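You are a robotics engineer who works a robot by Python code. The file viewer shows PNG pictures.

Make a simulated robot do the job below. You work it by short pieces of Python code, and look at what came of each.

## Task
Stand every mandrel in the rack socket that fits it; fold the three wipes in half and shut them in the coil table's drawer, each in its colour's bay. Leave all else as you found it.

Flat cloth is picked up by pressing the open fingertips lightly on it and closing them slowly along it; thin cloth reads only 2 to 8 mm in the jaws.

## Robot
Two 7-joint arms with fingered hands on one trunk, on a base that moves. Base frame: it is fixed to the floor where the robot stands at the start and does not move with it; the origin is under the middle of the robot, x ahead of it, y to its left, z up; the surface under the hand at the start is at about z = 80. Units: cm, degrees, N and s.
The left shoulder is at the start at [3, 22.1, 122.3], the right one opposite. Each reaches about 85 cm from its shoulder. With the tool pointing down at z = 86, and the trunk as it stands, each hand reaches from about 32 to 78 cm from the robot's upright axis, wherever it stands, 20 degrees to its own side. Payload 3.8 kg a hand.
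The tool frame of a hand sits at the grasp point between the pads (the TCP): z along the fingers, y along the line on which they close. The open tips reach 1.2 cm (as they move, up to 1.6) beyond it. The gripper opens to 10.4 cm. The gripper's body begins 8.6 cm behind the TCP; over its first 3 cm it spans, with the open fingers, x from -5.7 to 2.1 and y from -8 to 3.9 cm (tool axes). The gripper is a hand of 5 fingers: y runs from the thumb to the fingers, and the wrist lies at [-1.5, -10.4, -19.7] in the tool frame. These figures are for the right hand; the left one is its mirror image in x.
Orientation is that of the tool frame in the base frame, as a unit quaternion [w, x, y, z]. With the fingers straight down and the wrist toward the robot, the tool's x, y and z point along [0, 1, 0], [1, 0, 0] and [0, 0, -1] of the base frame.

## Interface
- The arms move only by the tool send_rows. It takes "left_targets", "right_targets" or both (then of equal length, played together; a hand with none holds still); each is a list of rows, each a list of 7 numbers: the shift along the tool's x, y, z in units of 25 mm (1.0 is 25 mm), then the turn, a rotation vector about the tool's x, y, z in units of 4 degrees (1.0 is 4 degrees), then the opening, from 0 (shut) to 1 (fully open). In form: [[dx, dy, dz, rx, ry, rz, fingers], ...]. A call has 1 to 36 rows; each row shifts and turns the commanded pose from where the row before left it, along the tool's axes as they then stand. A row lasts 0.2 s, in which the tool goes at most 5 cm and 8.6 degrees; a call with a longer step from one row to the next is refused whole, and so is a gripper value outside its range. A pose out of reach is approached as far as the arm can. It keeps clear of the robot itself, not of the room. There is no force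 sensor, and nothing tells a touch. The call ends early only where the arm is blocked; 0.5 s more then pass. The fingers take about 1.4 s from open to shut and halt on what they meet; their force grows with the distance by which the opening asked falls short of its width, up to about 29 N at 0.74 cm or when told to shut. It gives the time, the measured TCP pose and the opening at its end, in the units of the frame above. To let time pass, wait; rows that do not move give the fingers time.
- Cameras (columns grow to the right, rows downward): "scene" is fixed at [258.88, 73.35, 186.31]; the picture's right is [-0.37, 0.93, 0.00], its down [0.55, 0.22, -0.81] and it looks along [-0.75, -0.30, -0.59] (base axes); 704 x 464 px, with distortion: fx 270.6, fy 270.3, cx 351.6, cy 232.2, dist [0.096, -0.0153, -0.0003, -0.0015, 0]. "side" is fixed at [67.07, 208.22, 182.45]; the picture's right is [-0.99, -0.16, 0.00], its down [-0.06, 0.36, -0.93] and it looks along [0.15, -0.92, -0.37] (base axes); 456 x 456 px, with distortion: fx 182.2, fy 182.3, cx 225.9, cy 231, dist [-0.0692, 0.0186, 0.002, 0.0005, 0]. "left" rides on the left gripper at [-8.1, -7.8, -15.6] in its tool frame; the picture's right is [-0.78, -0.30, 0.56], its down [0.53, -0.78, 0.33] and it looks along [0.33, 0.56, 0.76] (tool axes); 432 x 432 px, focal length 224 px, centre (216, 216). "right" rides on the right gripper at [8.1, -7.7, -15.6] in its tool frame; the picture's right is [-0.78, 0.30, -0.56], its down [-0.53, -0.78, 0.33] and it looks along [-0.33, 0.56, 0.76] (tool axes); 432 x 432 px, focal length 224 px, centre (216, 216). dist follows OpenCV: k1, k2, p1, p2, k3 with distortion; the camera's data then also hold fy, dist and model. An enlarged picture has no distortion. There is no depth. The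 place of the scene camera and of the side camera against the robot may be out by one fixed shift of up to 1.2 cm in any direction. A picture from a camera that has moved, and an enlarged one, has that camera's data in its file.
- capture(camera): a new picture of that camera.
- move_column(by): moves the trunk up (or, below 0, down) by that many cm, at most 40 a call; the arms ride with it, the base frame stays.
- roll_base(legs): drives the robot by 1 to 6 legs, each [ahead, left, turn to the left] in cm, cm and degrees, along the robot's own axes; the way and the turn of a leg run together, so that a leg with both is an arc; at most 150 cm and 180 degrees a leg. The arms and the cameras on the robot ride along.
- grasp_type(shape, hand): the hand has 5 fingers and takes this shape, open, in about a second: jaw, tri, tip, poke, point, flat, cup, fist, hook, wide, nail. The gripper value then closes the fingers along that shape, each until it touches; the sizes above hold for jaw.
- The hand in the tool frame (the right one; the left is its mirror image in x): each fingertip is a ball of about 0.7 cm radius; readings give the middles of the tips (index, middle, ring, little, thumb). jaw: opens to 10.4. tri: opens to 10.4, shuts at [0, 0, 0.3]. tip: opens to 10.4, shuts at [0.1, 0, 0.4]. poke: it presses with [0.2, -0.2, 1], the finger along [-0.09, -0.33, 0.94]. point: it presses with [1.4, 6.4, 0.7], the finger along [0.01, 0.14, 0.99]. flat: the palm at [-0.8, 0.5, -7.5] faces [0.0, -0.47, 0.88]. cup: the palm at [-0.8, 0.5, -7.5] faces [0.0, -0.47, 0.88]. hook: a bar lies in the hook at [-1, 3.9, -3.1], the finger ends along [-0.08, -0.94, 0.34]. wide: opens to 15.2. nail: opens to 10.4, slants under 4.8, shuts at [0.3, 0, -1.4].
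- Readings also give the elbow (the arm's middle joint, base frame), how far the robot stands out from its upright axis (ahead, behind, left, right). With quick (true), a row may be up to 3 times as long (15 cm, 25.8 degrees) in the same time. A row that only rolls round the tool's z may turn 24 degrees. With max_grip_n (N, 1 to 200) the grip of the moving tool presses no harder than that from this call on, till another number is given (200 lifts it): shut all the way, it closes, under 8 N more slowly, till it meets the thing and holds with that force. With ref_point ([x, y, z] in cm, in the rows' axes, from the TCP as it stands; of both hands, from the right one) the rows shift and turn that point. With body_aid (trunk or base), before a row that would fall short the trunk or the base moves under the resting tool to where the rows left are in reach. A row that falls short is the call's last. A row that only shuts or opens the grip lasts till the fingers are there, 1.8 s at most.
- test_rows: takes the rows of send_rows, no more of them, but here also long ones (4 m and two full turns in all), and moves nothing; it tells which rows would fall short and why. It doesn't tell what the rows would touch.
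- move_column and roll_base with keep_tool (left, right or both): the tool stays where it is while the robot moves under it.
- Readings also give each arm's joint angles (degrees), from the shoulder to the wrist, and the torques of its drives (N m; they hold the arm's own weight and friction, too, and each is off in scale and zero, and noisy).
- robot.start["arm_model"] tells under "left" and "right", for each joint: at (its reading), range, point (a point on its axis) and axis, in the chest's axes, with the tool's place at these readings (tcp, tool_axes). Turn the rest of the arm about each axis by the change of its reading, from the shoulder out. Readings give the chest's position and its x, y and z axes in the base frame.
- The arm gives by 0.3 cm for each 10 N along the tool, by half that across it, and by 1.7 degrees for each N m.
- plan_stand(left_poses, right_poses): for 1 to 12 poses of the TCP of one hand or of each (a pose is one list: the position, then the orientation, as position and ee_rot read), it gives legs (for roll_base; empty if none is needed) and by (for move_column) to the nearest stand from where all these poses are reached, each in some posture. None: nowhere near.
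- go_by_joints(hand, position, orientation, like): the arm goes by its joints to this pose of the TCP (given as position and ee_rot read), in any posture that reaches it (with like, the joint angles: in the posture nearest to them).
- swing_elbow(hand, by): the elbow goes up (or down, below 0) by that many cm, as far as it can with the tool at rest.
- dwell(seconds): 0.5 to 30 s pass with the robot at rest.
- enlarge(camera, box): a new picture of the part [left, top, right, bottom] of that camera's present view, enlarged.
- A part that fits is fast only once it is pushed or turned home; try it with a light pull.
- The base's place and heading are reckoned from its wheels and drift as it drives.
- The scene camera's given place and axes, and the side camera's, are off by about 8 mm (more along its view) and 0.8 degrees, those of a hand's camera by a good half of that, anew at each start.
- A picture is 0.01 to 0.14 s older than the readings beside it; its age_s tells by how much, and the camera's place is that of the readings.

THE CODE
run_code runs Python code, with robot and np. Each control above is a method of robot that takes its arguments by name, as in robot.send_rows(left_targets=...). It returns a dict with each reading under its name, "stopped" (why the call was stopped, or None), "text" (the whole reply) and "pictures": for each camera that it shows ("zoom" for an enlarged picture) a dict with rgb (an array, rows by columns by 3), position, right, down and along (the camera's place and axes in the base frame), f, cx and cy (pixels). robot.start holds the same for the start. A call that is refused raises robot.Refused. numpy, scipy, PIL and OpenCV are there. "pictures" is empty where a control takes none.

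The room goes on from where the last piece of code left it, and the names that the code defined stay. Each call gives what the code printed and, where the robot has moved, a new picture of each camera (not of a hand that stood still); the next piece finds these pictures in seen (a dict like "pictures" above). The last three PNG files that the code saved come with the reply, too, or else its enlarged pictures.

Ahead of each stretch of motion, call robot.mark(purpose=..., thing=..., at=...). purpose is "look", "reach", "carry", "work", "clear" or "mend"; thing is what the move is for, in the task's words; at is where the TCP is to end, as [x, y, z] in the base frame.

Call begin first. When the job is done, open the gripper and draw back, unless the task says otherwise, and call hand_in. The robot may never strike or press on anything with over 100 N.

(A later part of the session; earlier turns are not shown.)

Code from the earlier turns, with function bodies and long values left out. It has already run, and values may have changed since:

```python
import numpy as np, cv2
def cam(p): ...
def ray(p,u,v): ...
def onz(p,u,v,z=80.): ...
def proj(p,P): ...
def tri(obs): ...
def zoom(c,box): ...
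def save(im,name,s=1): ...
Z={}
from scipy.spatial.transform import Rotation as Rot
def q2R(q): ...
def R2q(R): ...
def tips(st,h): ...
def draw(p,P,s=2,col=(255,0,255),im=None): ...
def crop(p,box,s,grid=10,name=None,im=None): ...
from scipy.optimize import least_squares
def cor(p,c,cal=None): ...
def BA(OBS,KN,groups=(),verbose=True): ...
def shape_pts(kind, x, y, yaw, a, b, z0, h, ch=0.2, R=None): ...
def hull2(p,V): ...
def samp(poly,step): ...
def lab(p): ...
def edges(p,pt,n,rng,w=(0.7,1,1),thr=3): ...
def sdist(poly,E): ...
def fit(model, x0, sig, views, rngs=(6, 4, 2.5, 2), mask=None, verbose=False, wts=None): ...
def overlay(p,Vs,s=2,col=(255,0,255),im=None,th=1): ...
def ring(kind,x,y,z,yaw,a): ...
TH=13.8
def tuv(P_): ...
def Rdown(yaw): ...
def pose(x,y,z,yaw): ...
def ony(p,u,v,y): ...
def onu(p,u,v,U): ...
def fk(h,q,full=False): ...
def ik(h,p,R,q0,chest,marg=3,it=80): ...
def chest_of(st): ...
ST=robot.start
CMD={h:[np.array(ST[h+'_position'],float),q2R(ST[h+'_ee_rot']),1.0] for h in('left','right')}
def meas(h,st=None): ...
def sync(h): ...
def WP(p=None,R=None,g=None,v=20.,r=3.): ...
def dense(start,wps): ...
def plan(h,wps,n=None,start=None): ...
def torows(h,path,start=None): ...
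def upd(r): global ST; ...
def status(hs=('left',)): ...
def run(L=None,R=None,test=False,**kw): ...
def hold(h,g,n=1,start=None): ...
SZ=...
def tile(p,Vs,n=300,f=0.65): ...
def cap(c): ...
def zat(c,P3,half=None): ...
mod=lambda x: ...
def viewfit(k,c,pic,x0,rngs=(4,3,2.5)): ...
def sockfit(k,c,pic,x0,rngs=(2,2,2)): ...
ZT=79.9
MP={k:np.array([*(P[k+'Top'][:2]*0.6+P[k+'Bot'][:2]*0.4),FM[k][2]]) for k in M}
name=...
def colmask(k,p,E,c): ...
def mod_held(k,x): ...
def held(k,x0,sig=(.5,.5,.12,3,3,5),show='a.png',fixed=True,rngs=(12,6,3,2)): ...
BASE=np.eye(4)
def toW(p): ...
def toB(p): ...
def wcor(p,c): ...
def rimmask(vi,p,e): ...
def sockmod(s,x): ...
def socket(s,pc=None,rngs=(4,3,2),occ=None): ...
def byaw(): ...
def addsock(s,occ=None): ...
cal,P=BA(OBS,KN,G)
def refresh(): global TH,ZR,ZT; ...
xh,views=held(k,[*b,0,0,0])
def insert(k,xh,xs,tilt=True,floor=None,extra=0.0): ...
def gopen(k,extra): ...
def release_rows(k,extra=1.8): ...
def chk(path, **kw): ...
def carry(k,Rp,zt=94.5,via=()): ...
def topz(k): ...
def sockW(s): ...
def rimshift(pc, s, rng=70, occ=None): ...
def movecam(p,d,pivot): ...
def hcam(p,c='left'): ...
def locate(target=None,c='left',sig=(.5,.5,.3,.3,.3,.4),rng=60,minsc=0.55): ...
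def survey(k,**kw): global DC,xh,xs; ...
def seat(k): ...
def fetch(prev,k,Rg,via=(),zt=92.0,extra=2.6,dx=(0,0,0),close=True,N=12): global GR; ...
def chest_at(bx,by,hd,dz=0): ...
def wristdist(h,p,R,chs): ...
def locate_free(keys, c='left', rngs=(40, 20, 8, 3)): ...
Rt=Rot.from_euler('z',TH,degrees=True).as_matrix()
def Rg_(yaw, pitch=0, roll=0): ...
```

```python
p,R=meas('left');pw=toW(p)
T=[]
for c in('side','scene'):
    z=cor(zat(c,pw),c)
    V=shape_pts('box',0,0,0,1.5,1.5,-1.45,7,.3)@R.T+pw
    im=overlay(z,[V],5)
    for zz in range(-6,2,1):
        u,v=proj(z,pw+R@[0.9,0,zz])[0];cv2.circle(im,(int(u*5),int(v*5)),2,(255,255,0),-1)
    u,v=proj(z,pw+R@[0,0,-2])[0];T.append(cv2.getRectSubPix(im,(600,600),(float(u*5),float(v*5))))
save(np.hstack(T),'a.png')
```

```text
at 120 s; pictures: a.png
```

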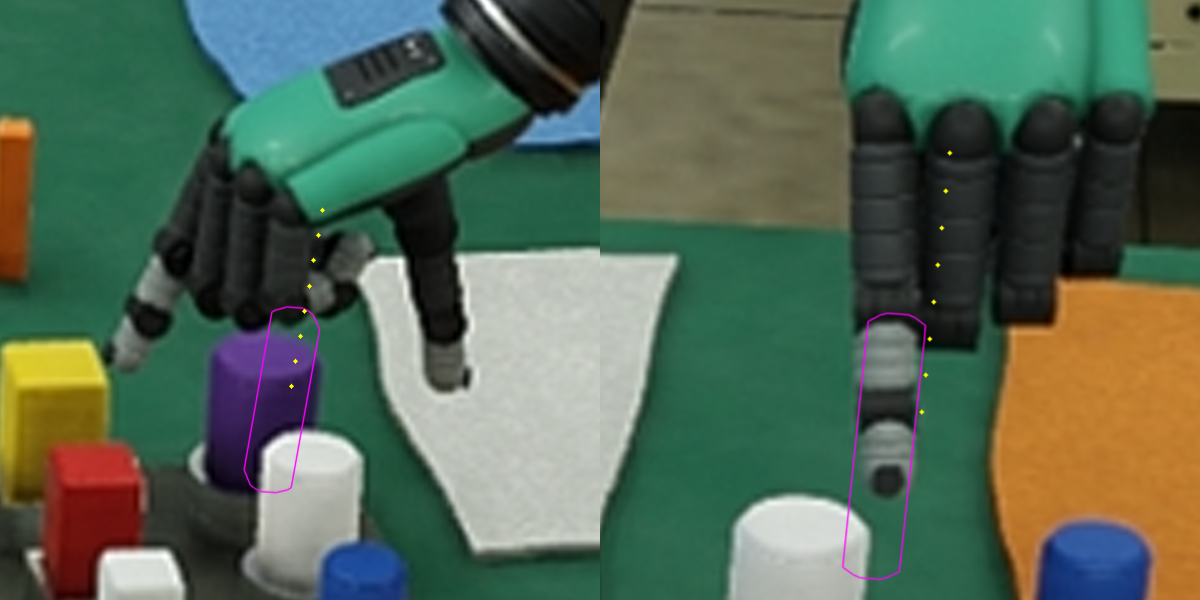

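```python
k='orangeS'
pg=toB([*MP[k][:2],ZT])
path=plan('left',[WP([pg[0],pg[1],92.5],Rg_(3.2),0.42,v=21,r=3),WP([pg[0],pg[1],89.0],Rg_(3.2),0.40,v=10)])
if chk(path):
    run(path);status();print(ST['left_fingertips'])
    o=locate_free(['orangeS'],rngs=(20,10,5,2.5))
```

```text
left p [73.98  2.26 88.98] err [-0.03  0.15 -0.02] rot err [ 0.17 -0.16  0.04] w 4.19 q [53.9, 14.0, -42.2, 66.0, 16.0, -70.7, 40.7]
t 124.9 stopped None base [6.76, -4.27, -4.9] chest [5.84, -4.22, 122.61]
[[-0.16, 2.84, 0.36], [0.87, -0.41, -4.65], [2.5, -0.8, -5.46], [3.74, -0.83, -6.14], [-0.02, -2.9, 0.33]]
orangeS [73.79  1.6   3.82 80.56] seen minus known [-0.1  -0.34] 0.26
at 125 s; pictures: scene, left, side, a.png
```

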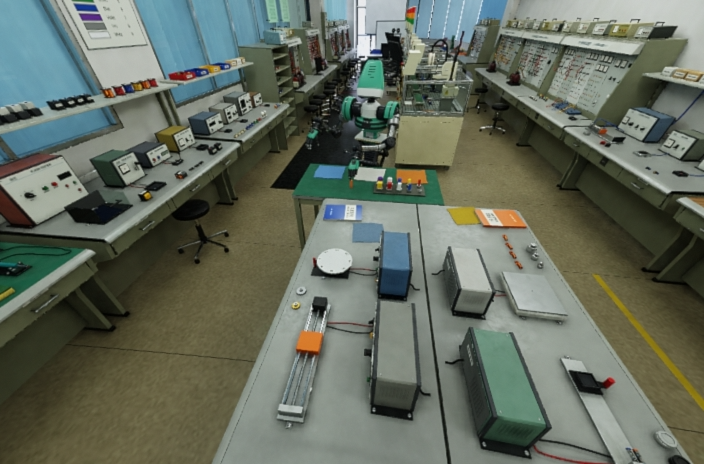

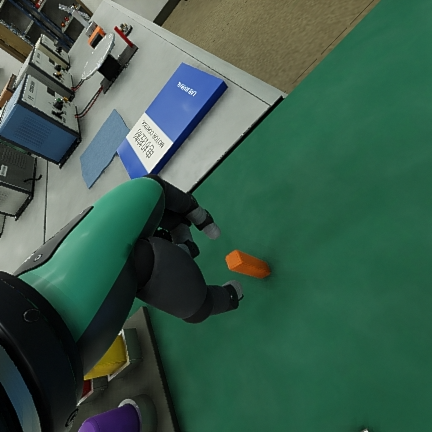

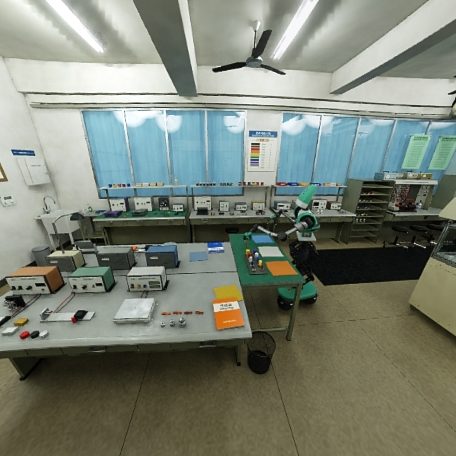

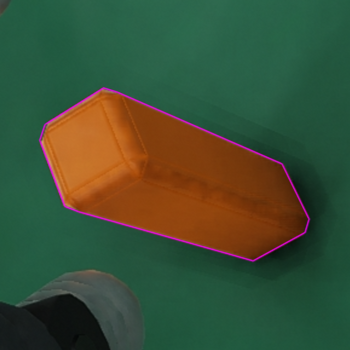

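```python
pc=hcam(zat('left',toB([*MP[k][:2],83.4]),40))
mod=lambda x:[shape_pts('box',x[0],x[1],x[2],x[3],x[3],ZT,7,x[4])]
x,rs,E=fit(mod,[*MP[k],1.55,.25],[1,1,5,.3,.1],[pc],rngs=(15,8,4,2.5));print(x,rs,MP[k])
assert np.linalg.norm(x[:2]-MP[k][:2])<0.4
SZ[k]=1.55;MP[k][:2]=0.7*x[:2]+0.3*MP[k][:2];MP[k][2]=x[2]
Rb=Rg_(MP[k][2]);pg=np.r_[toB([*MP[k][:2],ZT])[:2],ZT+5.65]-Rb@[-0.08,0,0]+[0,-0.08,0]
path=plan('left',[WP(pg,Rb,0.3,v=7)])
run(path+[(pg,Rb,0.0)]*2,max_grip_n=9);status();print(ST['left_fingertips']);GR=meas('left')
save(zat('left',toB([*MP[k][:2],84]),50),'c.png')
if ST['left_gripper_width']>0.9 and carry(k,Rg_(13.5),zt=95.8):
    survey(k)
```

```text
[74.01  1.85  3.57  1.12 -0.09] 0.08279991245362384 [73.89  1.93  3.19]
left p [74.25  1.95 85.58] err [ 0.16 -0.11  0.08] rot err [ 0.17 -0.16 -0.25] w 1.11 q [52.6, 12.4, -42.9, 61.1, 14.5, -65.6, 41.3]
t 127.6 stopped None base [6.76, -4.27, -4.9] chest [5.84, -4.21, 122.61]
[[-0.11, 0.97, 0.39], [0.93, -0.28, -5.53], [2.45, -0.66, -6.22], [3.64, -0.8, -6.66], [0.01, -1.61, 0.32]]
left p [64.49 55.   89.91] err [ 0.21 -0.1   0.14] rot err [ 0.23  0.11 -0.1 ] w 1.12 q [30.6, 58.1, -6.3, 57.5, 57.2, -56.3, -6.6]
t 132.8 stopped None base [6.76, -4.27, -4.9] chest [5.84, -4.19, 122.58]
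[[-0.09, 1.09, 0.41], [0.91, -0.22, -5.82], [2.52, -0.38, -6.64], [3.66, -0.6, -7.13], [-0.19, -1.44, 0.19]]
cam shift [ 0.21 -0.05  0.24  0.01 -0.01 -0.17] {'s5': 0.3}
pred [64.39 54.85 84.18  0.    0.   13.64] 
hand [64.23 54.67 84.1  -2.82  2.89 14.16] 
all  [64.23 54.68 84.09 -2.75  2.82 15.  ] res 0.23 [102, 62, 52]
foot minus socket [ 0.25 -0.3 ] height over rim 1.0545793098587666
at 133 s; pictures: scene, left, side, c.png, a.png
```

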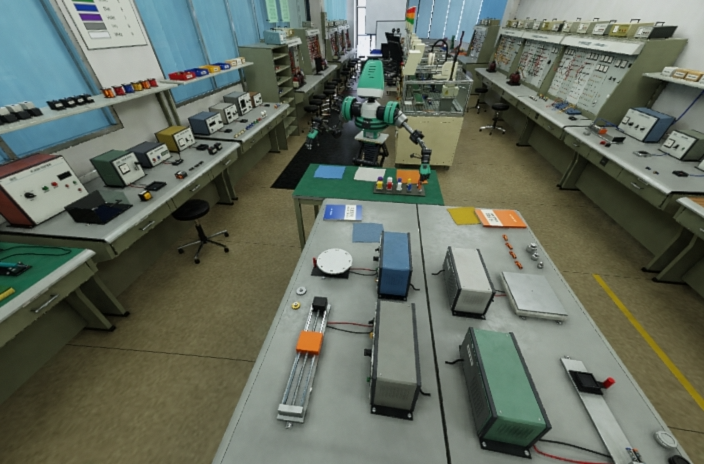

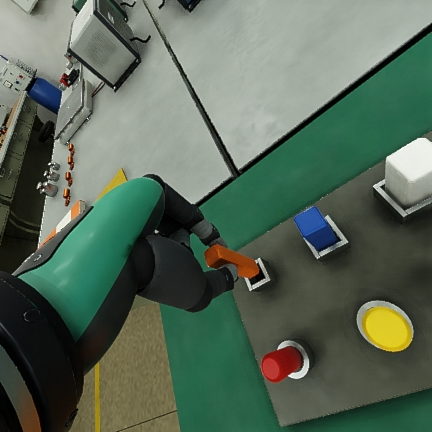

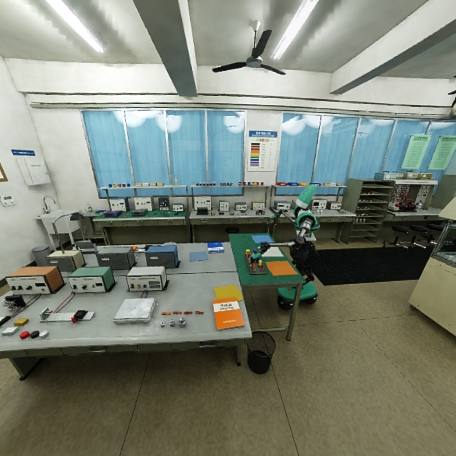

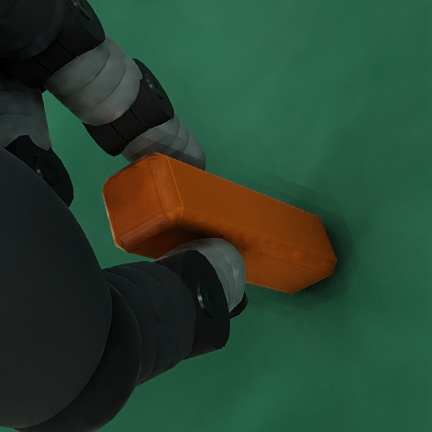

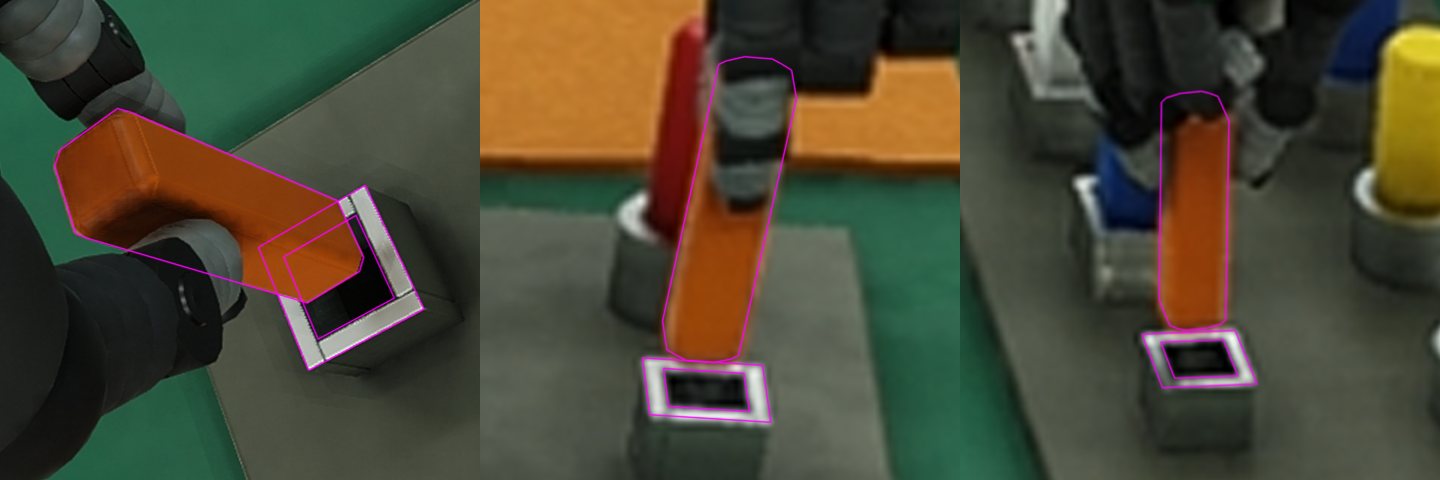

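```python
print(seat('orangeS'))
```

```text
left p [64.02 55.15 86.7 ] err [ 0.19  0.09 -0.02] rot err [-0.1   0.06  0.07] w 1.1 q [23.3, 57.3, -4.1, 60.0, 57.4, -48.7, -7.2]
t 134.6 stopped None base [6.76, -4.28, -4.9] chest [5.83, -4.2, 122.58]
foot if rigid [63.98 55.32 80.63] target [63.89 55.21] 80.65967265473562
True
at 135 s; pictures: scene, left, side, c.png
```

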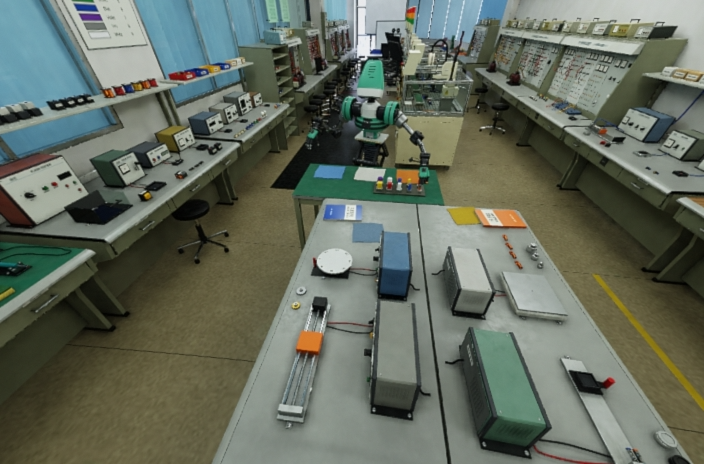

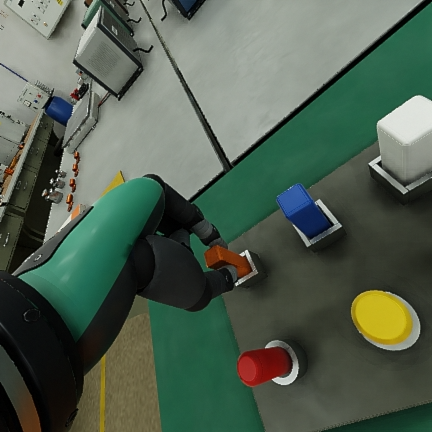

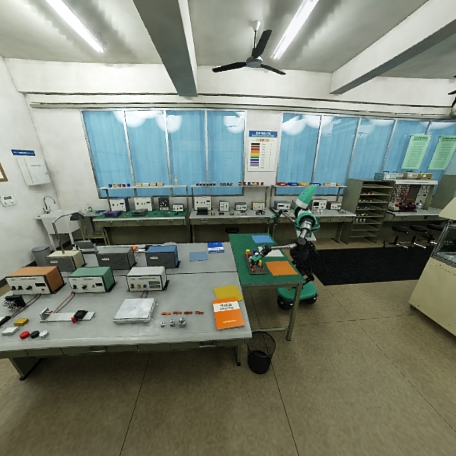

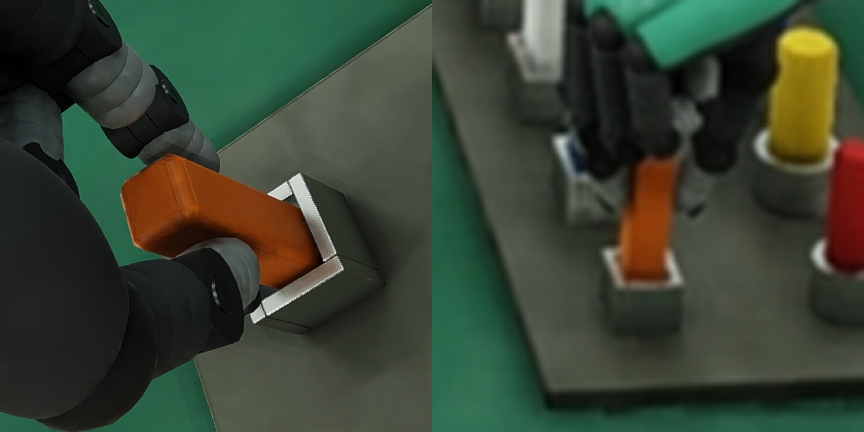

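```python
sc=cor(cap('scene'),'scene');sd=cor(cap('side'),'side')
for n,c,u,v in [('stool',sc,205,245),('cabinet front left',sc,397,165),('cabinet front right',sc,450,170),('cabinet side view',sd,409,303),('mat corner',sc,271,188)]: print(n,tuv(onz(c,u,v,0)))
def TW(u,v,z=0): return Rt@np.array([u,v,z],float)
def stand(u,v,rel=0,dz=0):
    b=TW(u,v);return chest_at(b[0],b[1],TH+rel,dz)
chs=stand(-22,-36)
q=ST['left_joint angles']
for pitch in(50,65):
  for hd in(0,15):
    q=[0,30,-10,90,20,-30,10]
    for u in(18,27,12,0,-3):
        q,e=ik('left',TW(u,-2.2,72),Rg_(TH+hd,pitch),q,chs);print(pitch,hd,u,q.round(),round(e,2),round(wristdist('left',TW(u,-2.2,72),Rg_(TH+hd,pitch),chs),1))
```

```text
stool [  69.65 -168.4     0.  ]
cabinet front left [-162.84   29.99    0.  ]
cabinet front right [-152.38  112.44    0.  ]
cabinet side view [-159.86   17.69    0.  ]
mat corner [ -58.97 -147.01    0.  ]
50 0 18 [-25.  18.   4.  85.   9.  30.  10.] 0.01 49.8
50 0 27 [-9. 19. -1. 74.  8. 26. 11.] 0.0 53.2
50 0 12 [-35.  18.   6.  89.  10.  35.  10.] 0.01 48.3
50 0 0 [-51.  16.   8.  92.  10.  48.  10.] 0.0 47.5
50 0 -3 [-54.  15.   8.  91.   9.  52.  10.] 0.0 47.8
50 15 18 [-22.  -6.  18.  88. -10.  26.  11.] 0.01 48.7
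50 15 27 [ -7.  -5.  19.  77. -11.  22.   9.] 0.0 52.3
50 15 12 [-31.  -7.  19.  93.  -9.  30.  13.] 0.01 47.1
50 15 0 [-47.  -9.  20.  95.  -8.  44.  15.] 0.0 46.2
50 15 -3 [-50. -10.  21.  95.  -7.  47.  16.] 0.0 46.5
65 0 18 [-17.  16.   2.  67.   8.  55.   9.] 0.01 55.0
65 0 27 [-0. 16. -1. 53.  7. 53. 10.] 0.0 58.1
65 0 12 [-26.  16.   3.  72.   9.  59.   9.] 0.02 53.7
65 0 0 [-40.  15.   5.  74.  10.  71.   9.] 0.0 53.1
65 0 -3 [-43.  14.   5.  73.  10.  75.   9.] 0.0 53.4
65 15 18 [-15.  -4.  19.  71.  -5.  51.   6.] 0.0 54.0
65 15 27 [ 0. -2. 19. 58. -5. 49.  3.] 0.0 57.2
65 15 12 [-24.  -5.  19.  76.  -4.  55.   8.] 0.01 52.7
65 15 0 [-38.  -7.  21.  78.  -3.  66.  11.] 0.0 51.9
65 15 -3 [-41.  -7.  21.  77.  -3.  70.  12.] 0.0 52.2
at 135 s; pictures: none, as the robot has not moved
```

```python
p0,R0,_=CMD['left']
robot.mark(purpose='clear',thing=name['orangeS'],at=[52.0,27.0,94.0])
pre=release_rows('orangeS',2.0)
path=plan('left',[WP([p0[0],p0[1],94],None,None,v=11,r=3),WP([53,27,94],Rg_(-5,15),0.6,v=21)],start=pre[-1])
assert chk(path)
run(pre+path)
def base_pose():
    x,y,h=ST['robot x, y, heading'];return np.array([x,y,0.]),h
def leg_to(u,v,rel=0):
    b,h=base_pose();t=toB(TW(u,v));dh=TH-byaw()+rel-h
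    d=Rot.from_euler('z',-(h+dh/2),degrees=True).as_matrix()@(t-b)
    k=1 if abs(dh)<1e-3 else np.radians(dh/2)/np.sin(np.radians(dh/2))
    return [float(d[0]*k),float(d[1]*k),float(dh)]
def roll(legs,**kw):
    b0,h0=base_pose();r=upd(robot.roll_base(legs=legs,**kw));b1,h1=base_pose()
    dR=Rot.from_euler('z',h1-h0,degrees=True).as_matrix()
    for h in('left','right'):
        if r['stopped']: sync(h)
        elif kw.get('keep_tool') not in (h,'both'): CMD[h][0]=dR@(CMD[h][0]-b0)+b1;CMD[h][1]=dR@CMD[h][1]
    print('base',tuv(toW(b1)),h1+byaw()-TH,r['stopped']);return r
robot.mark(purpose='reach',thing="coil table's drawer handle",at=[float(a) for a in TW(27,-2.2,72)])
lg=leg_to(-22,-36);print(lg)
roll([lg]);status(('left','right'))
save(topz('orangeS'),'b.png')
```

```text
[-22.330607493547564, -34.269834789525284, 18.43789979112971]
base [-22.35 -36.82   0.  ] -0.037899791129710536 None
left p [21.33  4.05 94.27] err [0.31 0.63 0.27] rot err [ 0.18 -0.04  0.22] w 6.58 q [-24.1, 48.9, 21.3, 130.7, 36.1, -54.2, 22.7]
right p [ 33.65 -70.48  95.93] err [0.34 0.65 0.16] rot err [-0.04  0.01  0.28] w 10.35 q [-10.2, 31.0, 30.4, 132.1, 36.2, -89.3, 9.3]
t 142.6 stopped None base [-12.99, -40.85, 13.5] chest [-13.77, -40.76, 122.48]
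orangeS seated [64.21 55.14 87.92  0.3  -0.86] socket [64.1  55.16] 0.16
at 143 s; pictures: scene, right, left, side, b.png
```

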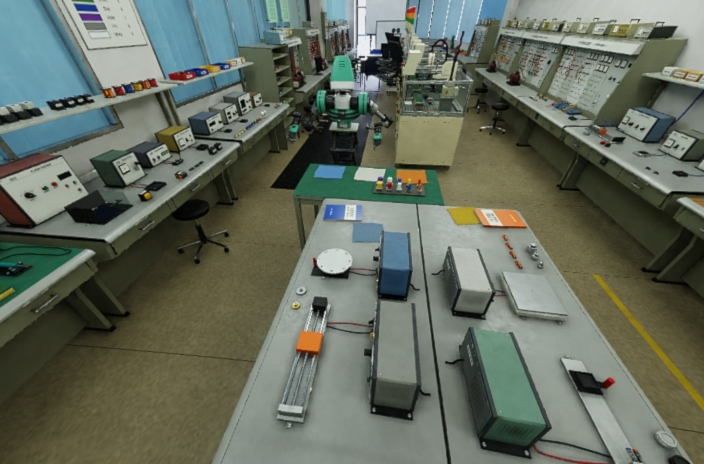

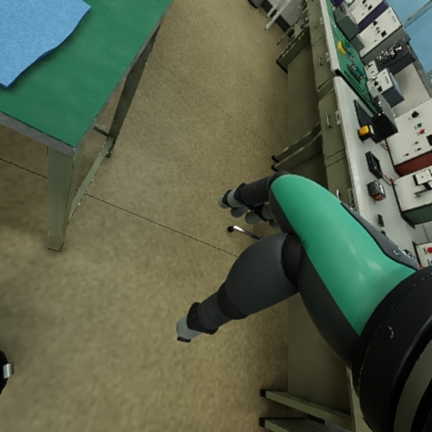

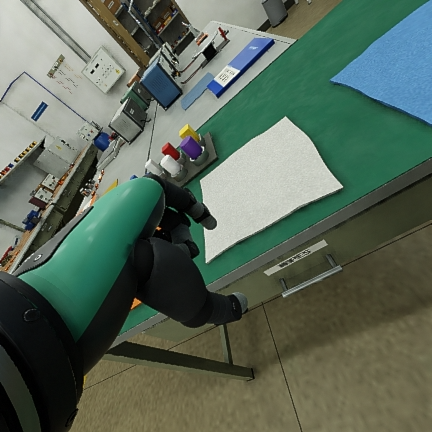

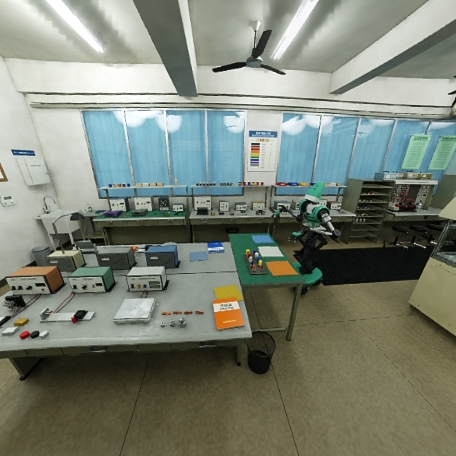

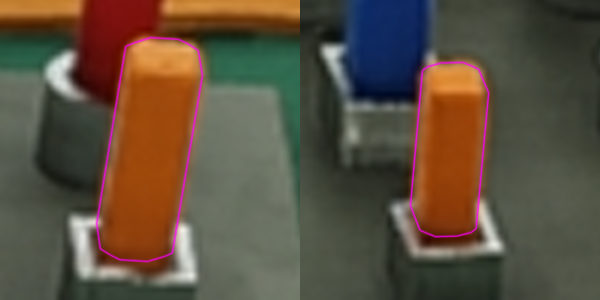

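```python
for h in('left','right'): sync(h)
def corner_tiles(items,name='a.png',n=140,s=1.8):
    out=[];info=[]
    for c,k,p3 in items:
        z=zat(c,toB(p3),36);pc=hcam(z,c);u,v=proj(pc,p3)[0]
        im=cv2.getRectSubPix(z['rgb'],(n,n),(float(u-.5),float(v-.5)));im=cv2.resize(im,None,fx=s,fy=s,interpolation=cv2.INTER_CUBIC);m=int(n*s/2);cv2.drawMarker(im,(m,m),(255,0,255),0,12,1)
        out.append(im);info.append((c,k,p3,z,u,v,n,s))
    save(np.hstack(out),name);return info
info=corner_tiles([('left',k,P[k]) for k in('wh_nr','wh_nl','wh_fr','bl_fl')]+[('right',k,P[k]) for k in('t_nr','bl_nr')])
ZH=zoom('left',[255,215,355,315]);save(ZH,'b.png',2)
```

```text
at 143 s; pictures: a.png, b.png
```

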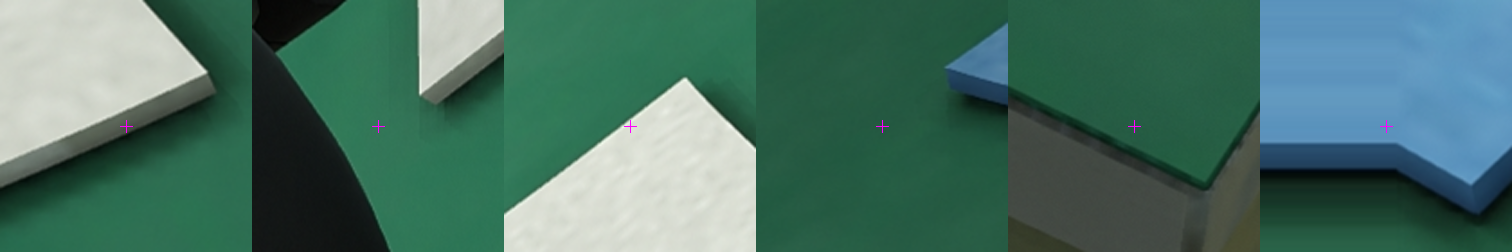

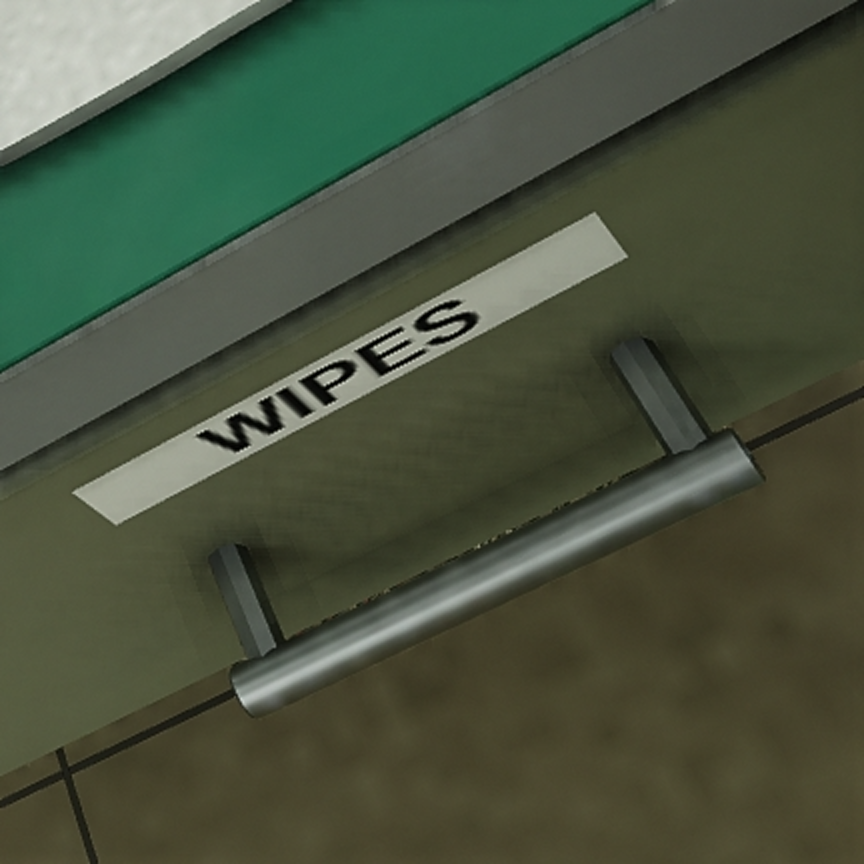

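```python
def fit_base(obs,free_z=False):
    # obs: (camera, raw picture, u, v, true point)
    global BASE
    b0=BASE.copy();b,_=base_pose()
    def mk(x):
        B=np.eye(4);B[:3,:3]=Rot.from_euler('z',x[2],degrees=True).as_matrix();B[:3,3]=b-B[:3,:3]@b+[x[0],x[1],0];return B
    def f(x):
        global BASE
        BASE=mk(x);return np.concatenate([proj(hcam(z,c),p3)[0]-[u,v] for c,z,u,v,p3 in obs]+[x/[3,3,3]])
    s=least_squares(f,np.zeros(3),loss='soft_l1',f_scale=3);r=f(s.x);print('drift',s.x,'res px',r[:-3].round(1));return s.x
def clicks(info,cl):
    o=[]
    for i,((c,k,p3,z,u,v,n,s),q) in enumerate(zip(info,cl)):
        if q is None: continue
        w=int(round(n*s));o.append((c,z,u+(q[0]-i*w-w/2)/s,v+(q[1]-w/2)/s,p3))
    return o
fit_base(clicks(info,[(206,71),(420,95),(685,77),(945,68),(1208,181),(1473,186)]))
ZHc=hcam(ZH);L2c=cor(Z['L2'],'left')
for n,a,b in [('bar left end',(243,691),(672,533)),('post base',(226,552),(590,433)),('label top left',(72,492),(542,408)),('label bottom left',(116,525),(550,429))]:
    X,res=tri([(ZHc,a[0]/2,a[1]/2),(L2c,b[0]/2,b[1]/2)]);print(n,tuv(X),np.round(res,2))
X,_=tri([(ZHc,243/2,691/2),(L2c,672/2,533/2)]);HZ=X[2]
print('bar right end',tuv(onz(ZHc,749/2,455/2,HZ)),'posts',tuv(onz(ZHc,226/2,552/2,HZ)),tuv(onz(ZHc,630/2,347/2,HZ)))
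print('bar dia',np.hypot(46,22)/2/ZHc['f']*np.linalg.norm(X-ZHc['position']))
print('front bottom',onu(ZHc,0,778/2,30.4),onu(ZHc,863/2,360/2,30.4),'table underside',onu(ZHc,0,472/2,30.0),onu(ZHc,0,372/2,30.0))
b,h=base_pose();print(tuv(toW(b)),h+byaw()-TH)
```

```text
drift [-0.14  0.44  0.43] res px [-3.2  3.7  1.8 -5.3 -1.8  4.  -0.8  6.1 -0.3  1.7  4.3  4.6]
bar left end [27.46  3.18 70.11] [0.03 0.03]
post base [30.29  2.48 70.01] [0.08 0.08]
label top left [30.32  3.5  74.82] [0.01 0.01]
label bottom left [30.27  3.48 73.06] [0.02 0.02]
bar right end [27.41 -7.37 70.11] posts [30.31  2.41 70.11] [30.33 -6.63 70.11]
bar dia 1.1317545411055001
front bottom [30.4  11.13 65.24] [ 30.4  -10.08  65.35] table underside [30.    3.89 77.11] [30.    2.19 79.85]
[-22.23 -36.21   0.  ] 0.3956588451078691
at 143 s; pictures: none, as the robot has not moved
```

```python
def B3(u,v,z): return toB(TW(u,v,z))
def RB(hd=0,pitch=0,roll_=0): return Rg_(TH-byaw()+hd,pitch,roll_)
HU,HV,HZ=27.45,-2.1,70.1
Rh=RB(0,65);ph=B3(HU,HV,HZ)+Rh[:,2]*0.1
robot.mark(purpose='reach',thing="coil table's drawer handle",at=[float(a) for a in ph])
upd(robot.grasp_type(shape='tri',hand='left'));CMD['left'][2]=1.0
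path=plan('left',[WP(ph-Rh[:,2]*9+[0,0,1],Rh,0.33,v=18,r=4),WP(ph-Rh[:,2]*3.0,Rh,0.30,v=10)])
if chk(path):
    run(path);status();print(ST['left_fingertips'])
    z=zat('left',ph,70);pc=hcam(z)
    bar=np.array([TW(HU+0.56*np.cos(t),v,HZ+0.56*np.sin(t)) for t in np.linspace(0,6.28,16) for v in(-7.4,3.2)])
    save(overlay(pc,[bar],2),'a.png')
    z=cor(zat('side',TW(HU,HV,HZ)),'side');save(overlay(z,[bar],2),'b.png')
```

```text
left p [24.88  2.76 71.16] err [-0.22 -0.28 -0.17] rot err [ 0.04  0.23 -0.07] w 3.14 q [-3.5, 15.5, -1.3, 54.8, 7.3, 54.1, 9.9]
t 146.7 stopped None base [-12.98, -40.83, 13.5] chest [-13.63, -40.66, 122.53]
[[-0.84, 2.15, 0.4], [0.88, 2.35, 0.4], [2.41, -0.66, -5.48], [3.61, -0.74, -6.14], [0.14, -2.25, 0.35]]
at 147 s; pictures: scene, left, side, a.png, b.png
```

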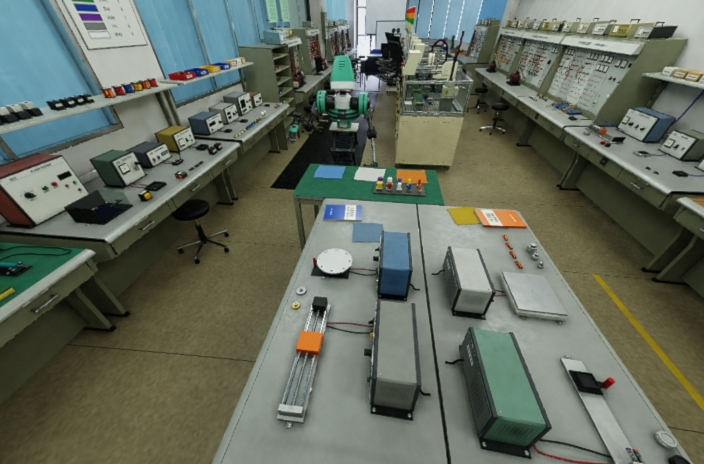

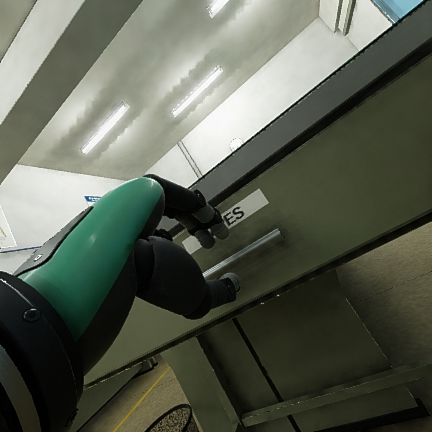

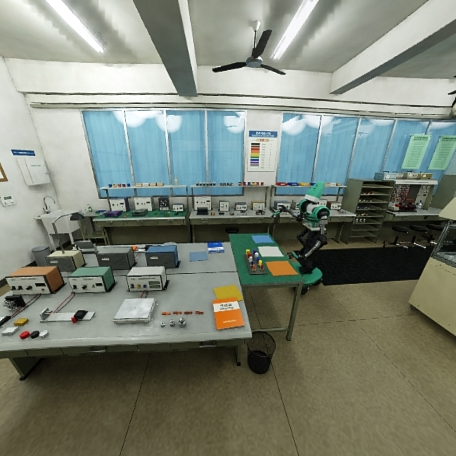

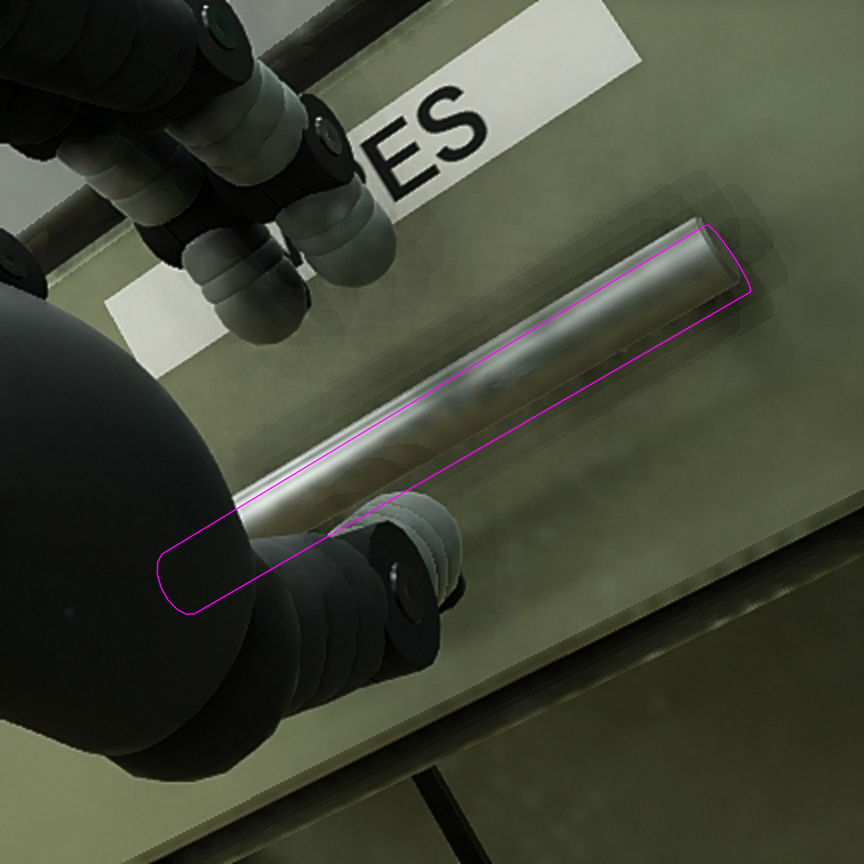

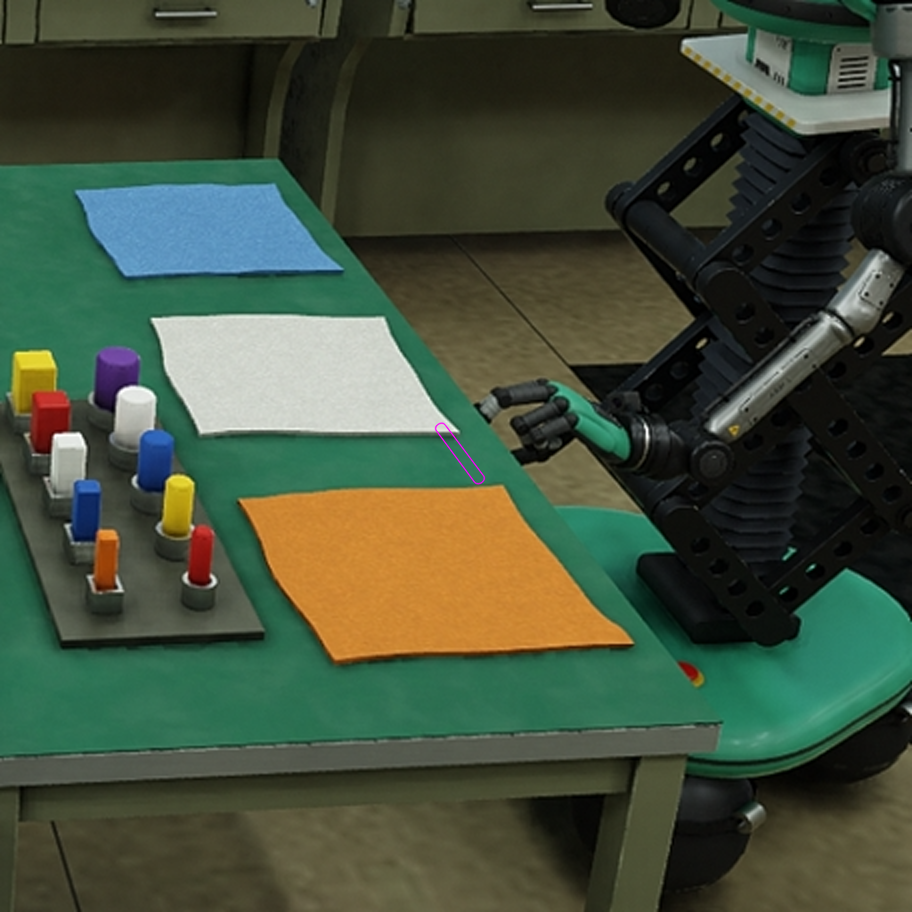

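```python
CMD['left'][0]=CMD['left'][0]+0.8*(meas('left')[0]-CMD['left'][0])
HZ=70.3;ph=B3(HU,HV,HZ)+Rh[:,2]*0.1
path=plan('left',[WP(ph,Rh,0.28,v=6)])
run(path+[(ph,Rh,0.0)]*2,max_grip_n=200);status();print(ST['left_fingertips'],ST['left_joint torques'])
if ST['left_gripper_width']>0.3 and not ST['stopped']:
    eu=BASE[:3,:3].T@TW(1,0,0)
    robot.mark(purpose='work',thing="coil table's drawer",at=[float(a) for a in ph-eu*25])
    path=plan('left',[WP(ph-eu*2,Rh,0.0,v=4,r=1),WP(ph-eu*18,Rh,0.0,v=10)])
    if chk(path): run(path);status();print(ST['left_fingertips'],ST['left_joint torques'])
zs=zat('side',TW(20,-2,72));save(zs,'a.png',2)
```

```text
left p [28.08  3.64 70.14] err [ 0.33 -0.02 -0.12] rot err [-0.02  0.4   0.  ] w 0.01 q [5.2, 14.9, -3.0, 43.5, 6.3, 56.8, 10.7]
t 149.3 stopped None base [-12.97, -40.83, 13.5] chest [-13.55, -40.53, 122.46]
[[-0.84, 0.47, 0.38], [0.98, 0.38, 0.19], [2.49, -0.74, -5.99], [3.55, -0.75, -6.48], [0.01, -0.99, 0.32]] [7.1, 6.02, 1.51, 3.7, 0.39, 2.34, 0.02]
at 149 s; pictures: scene, left, side, a.png
```

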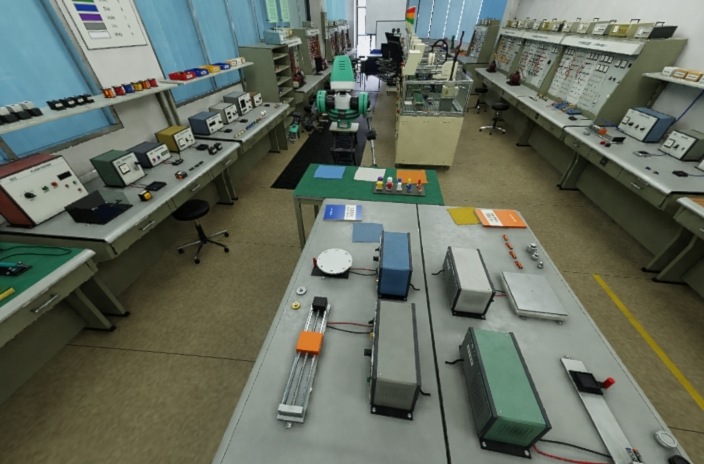

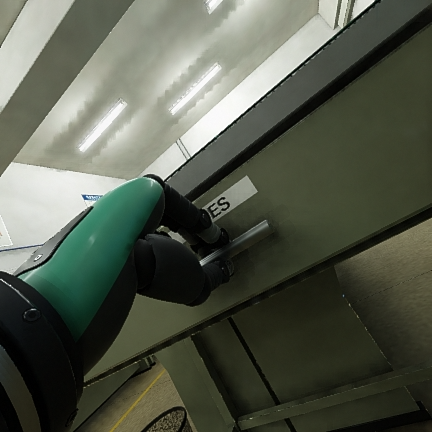

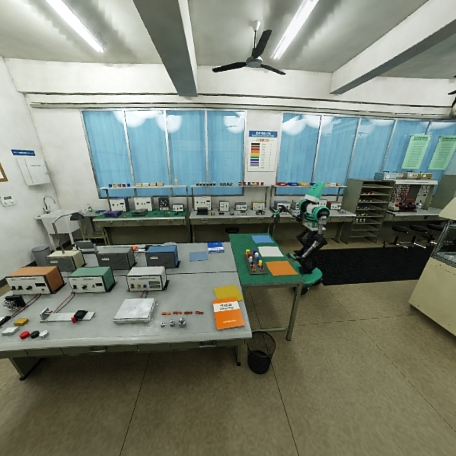

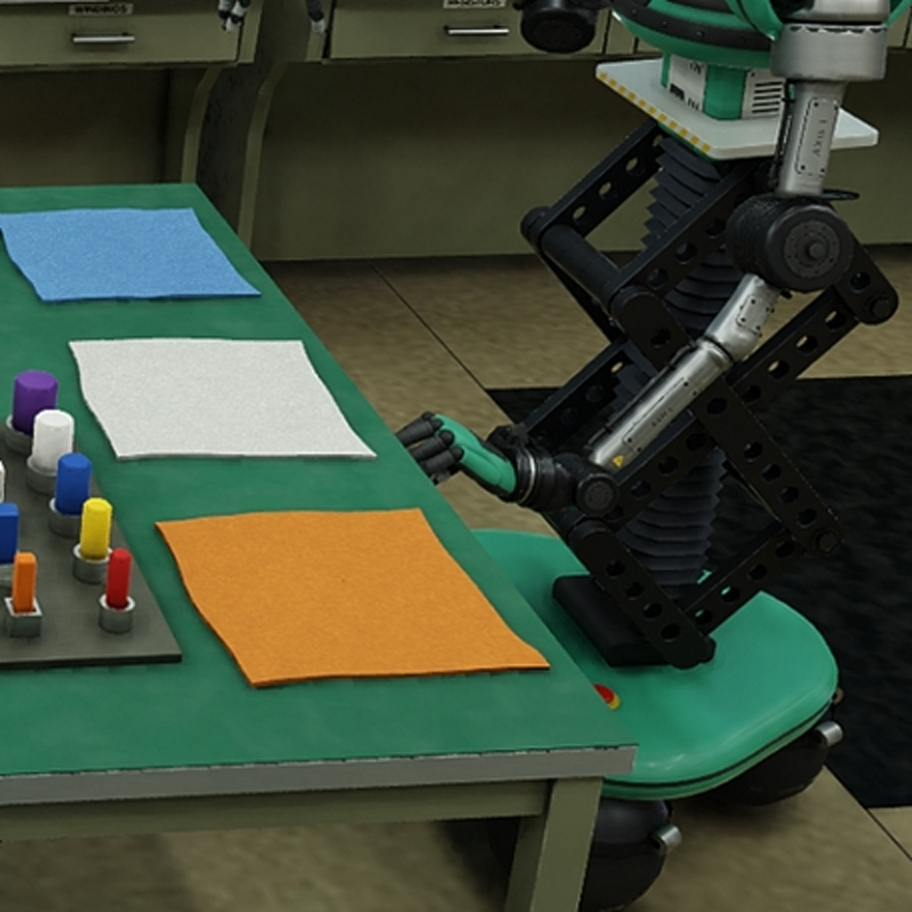

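```python
save(zat('left',ph,45),'a.png',2)
```

```text
at 149 s; pictures: a.png
```

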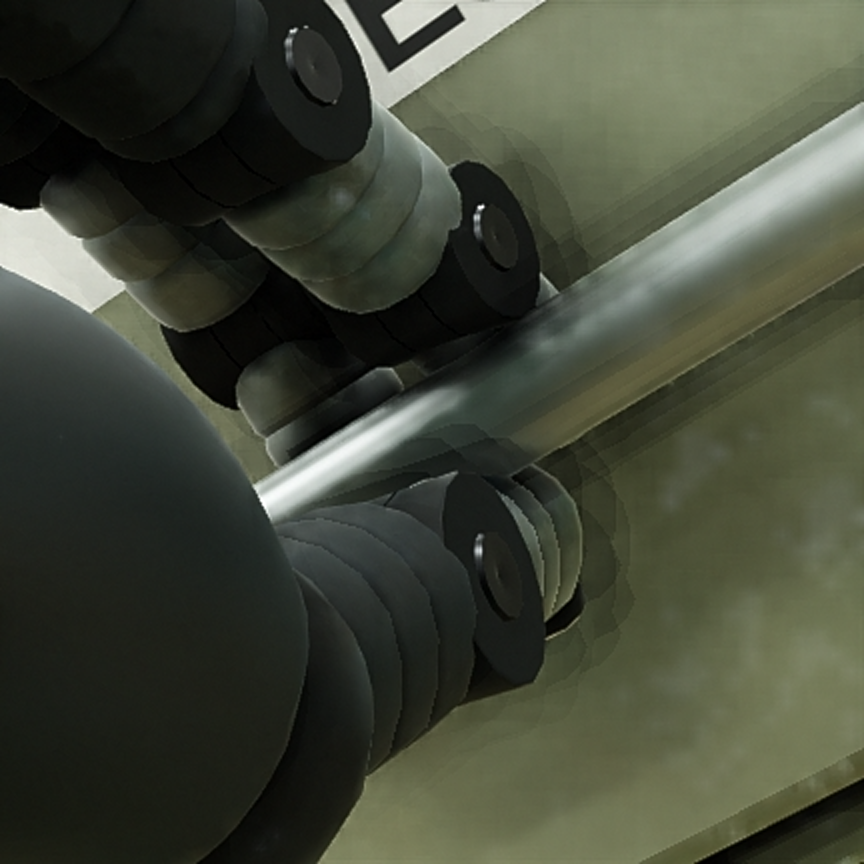

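```python
eu=BASE[:3,:3].T@TW(1,0,0)
robot.mark(purpose='work',thing="coil table's drawer",at=[float(a) for a in ph-eu*25])
path=plan('left',[WP(ph-eu*2,Rh,0.0,v=4,r=1),WP(ph-eu*18,Rh,0.0,v=10)])
if chk(path): run(path);status();print(ST['left_fingertips'],ST['left_joint torques'])
zs=zat('side',TW(20,-2,72));save(zs,'a.png',2)
```

```text
left p [10.48 -0.53 70.11] err [ 0.26 -0.1  -0.15] rot err [-0.19  0.09 -0.13] w 0.01 q [-25.3, 15.3, 2.2, 66.3, 8.8, 64.0, 9.3]
t 151.9 stopped None base [-12.98, -40.83, 13.5] chest [-13.63, -40.73, 122.43]
[[-0.84, 0.47, 0.38], [1.02, 0.26, 0.17], [2.51, -0.49, -6.58], [3.68, -0.45, -7.1], [-0.03, -0.89, 0.25]] [-0.8, 5.51, 3.82, 2.48, 0.96, 2.05, -0.1]
at 152 s; pictures: scene, left, side, a.png
```

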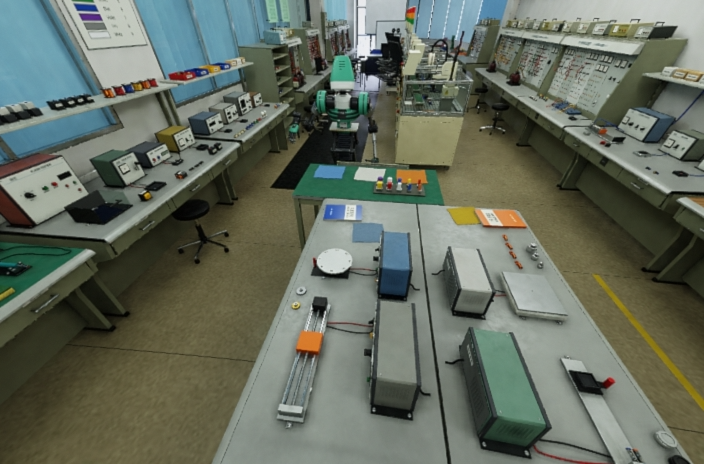

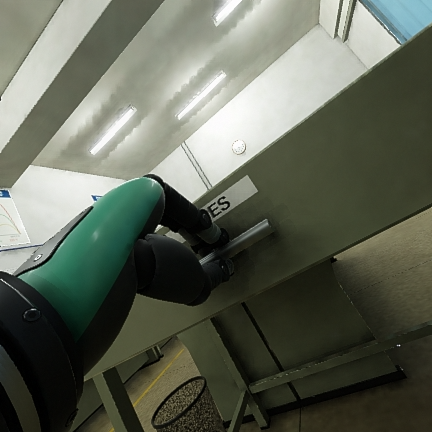

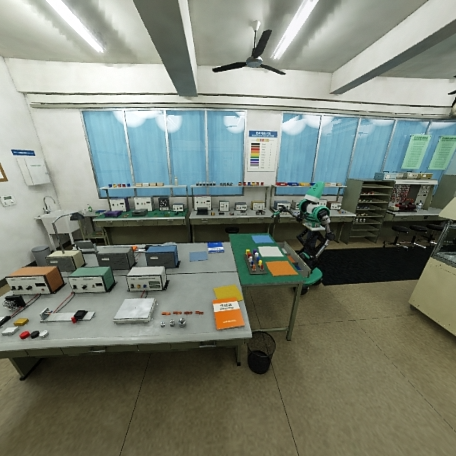

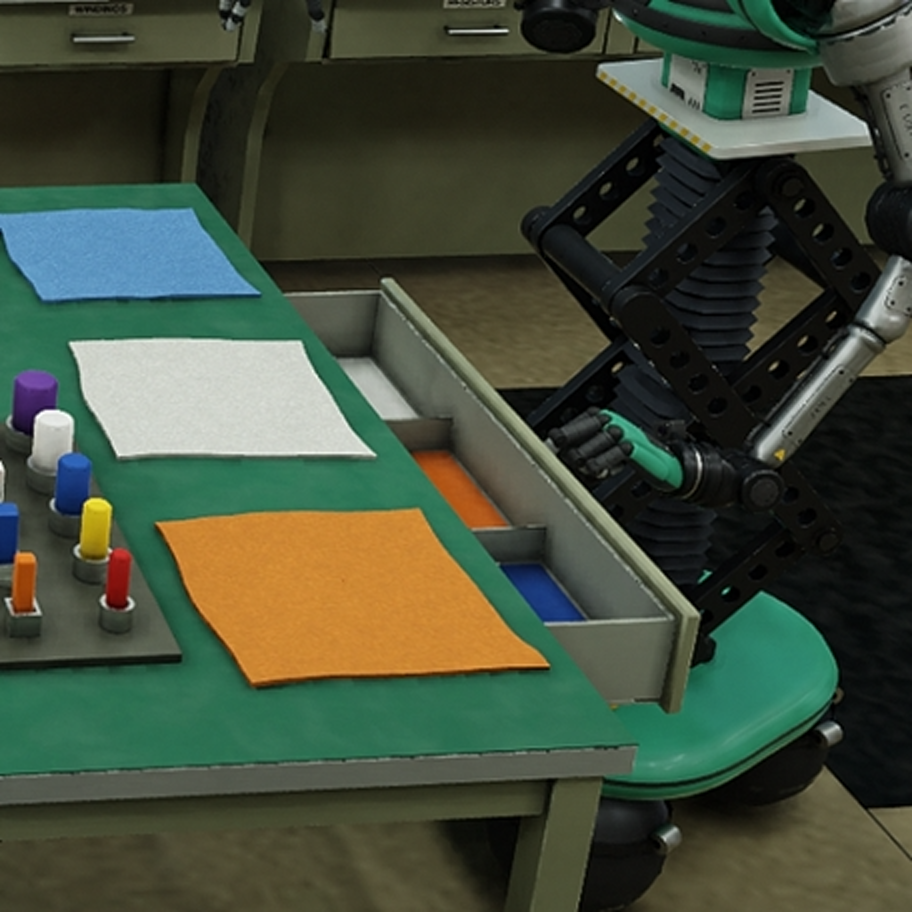

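```python
path=plan('left',[WP(ph-eu*27,Rh,0.0,v=6)])
if chk(path): run(path);status();print(ST['left_fingertips'],ST['left_joint torques'])
zs=zat('side',TW(16,-2,72));save(zs,'a.png',2)
zsc=zat('scene',TW(16,-2,72));save(zsc,'b.png',2)
```

```text
left p [ 1.73 -2.66 70.24] err [ 0.28 -0.19 -0.02] rot err [-0.2  -0.03 -0.24] w 0.01 q [-35.7, 14.6, 3.5, 67.7, 9.1, 72.7, 9.5]
t 153.8 stopped None base [-12.98, -40.83, 13.5] chest [-13.6, -40.73, 122.43]
[[-0.88, 0.26, 0.4], [1.1, 0.15, 0.18], [2.51, -0.49, -6.58], [3.68, -0.45, -7.1], [-0.03, -0.89, 0.25]] [-3.58, 6.41, 5.45, 2.09, 1.68, 2.65, -0.21]
at 154 s; pictures: scene, left, side, a.png, b.png
```

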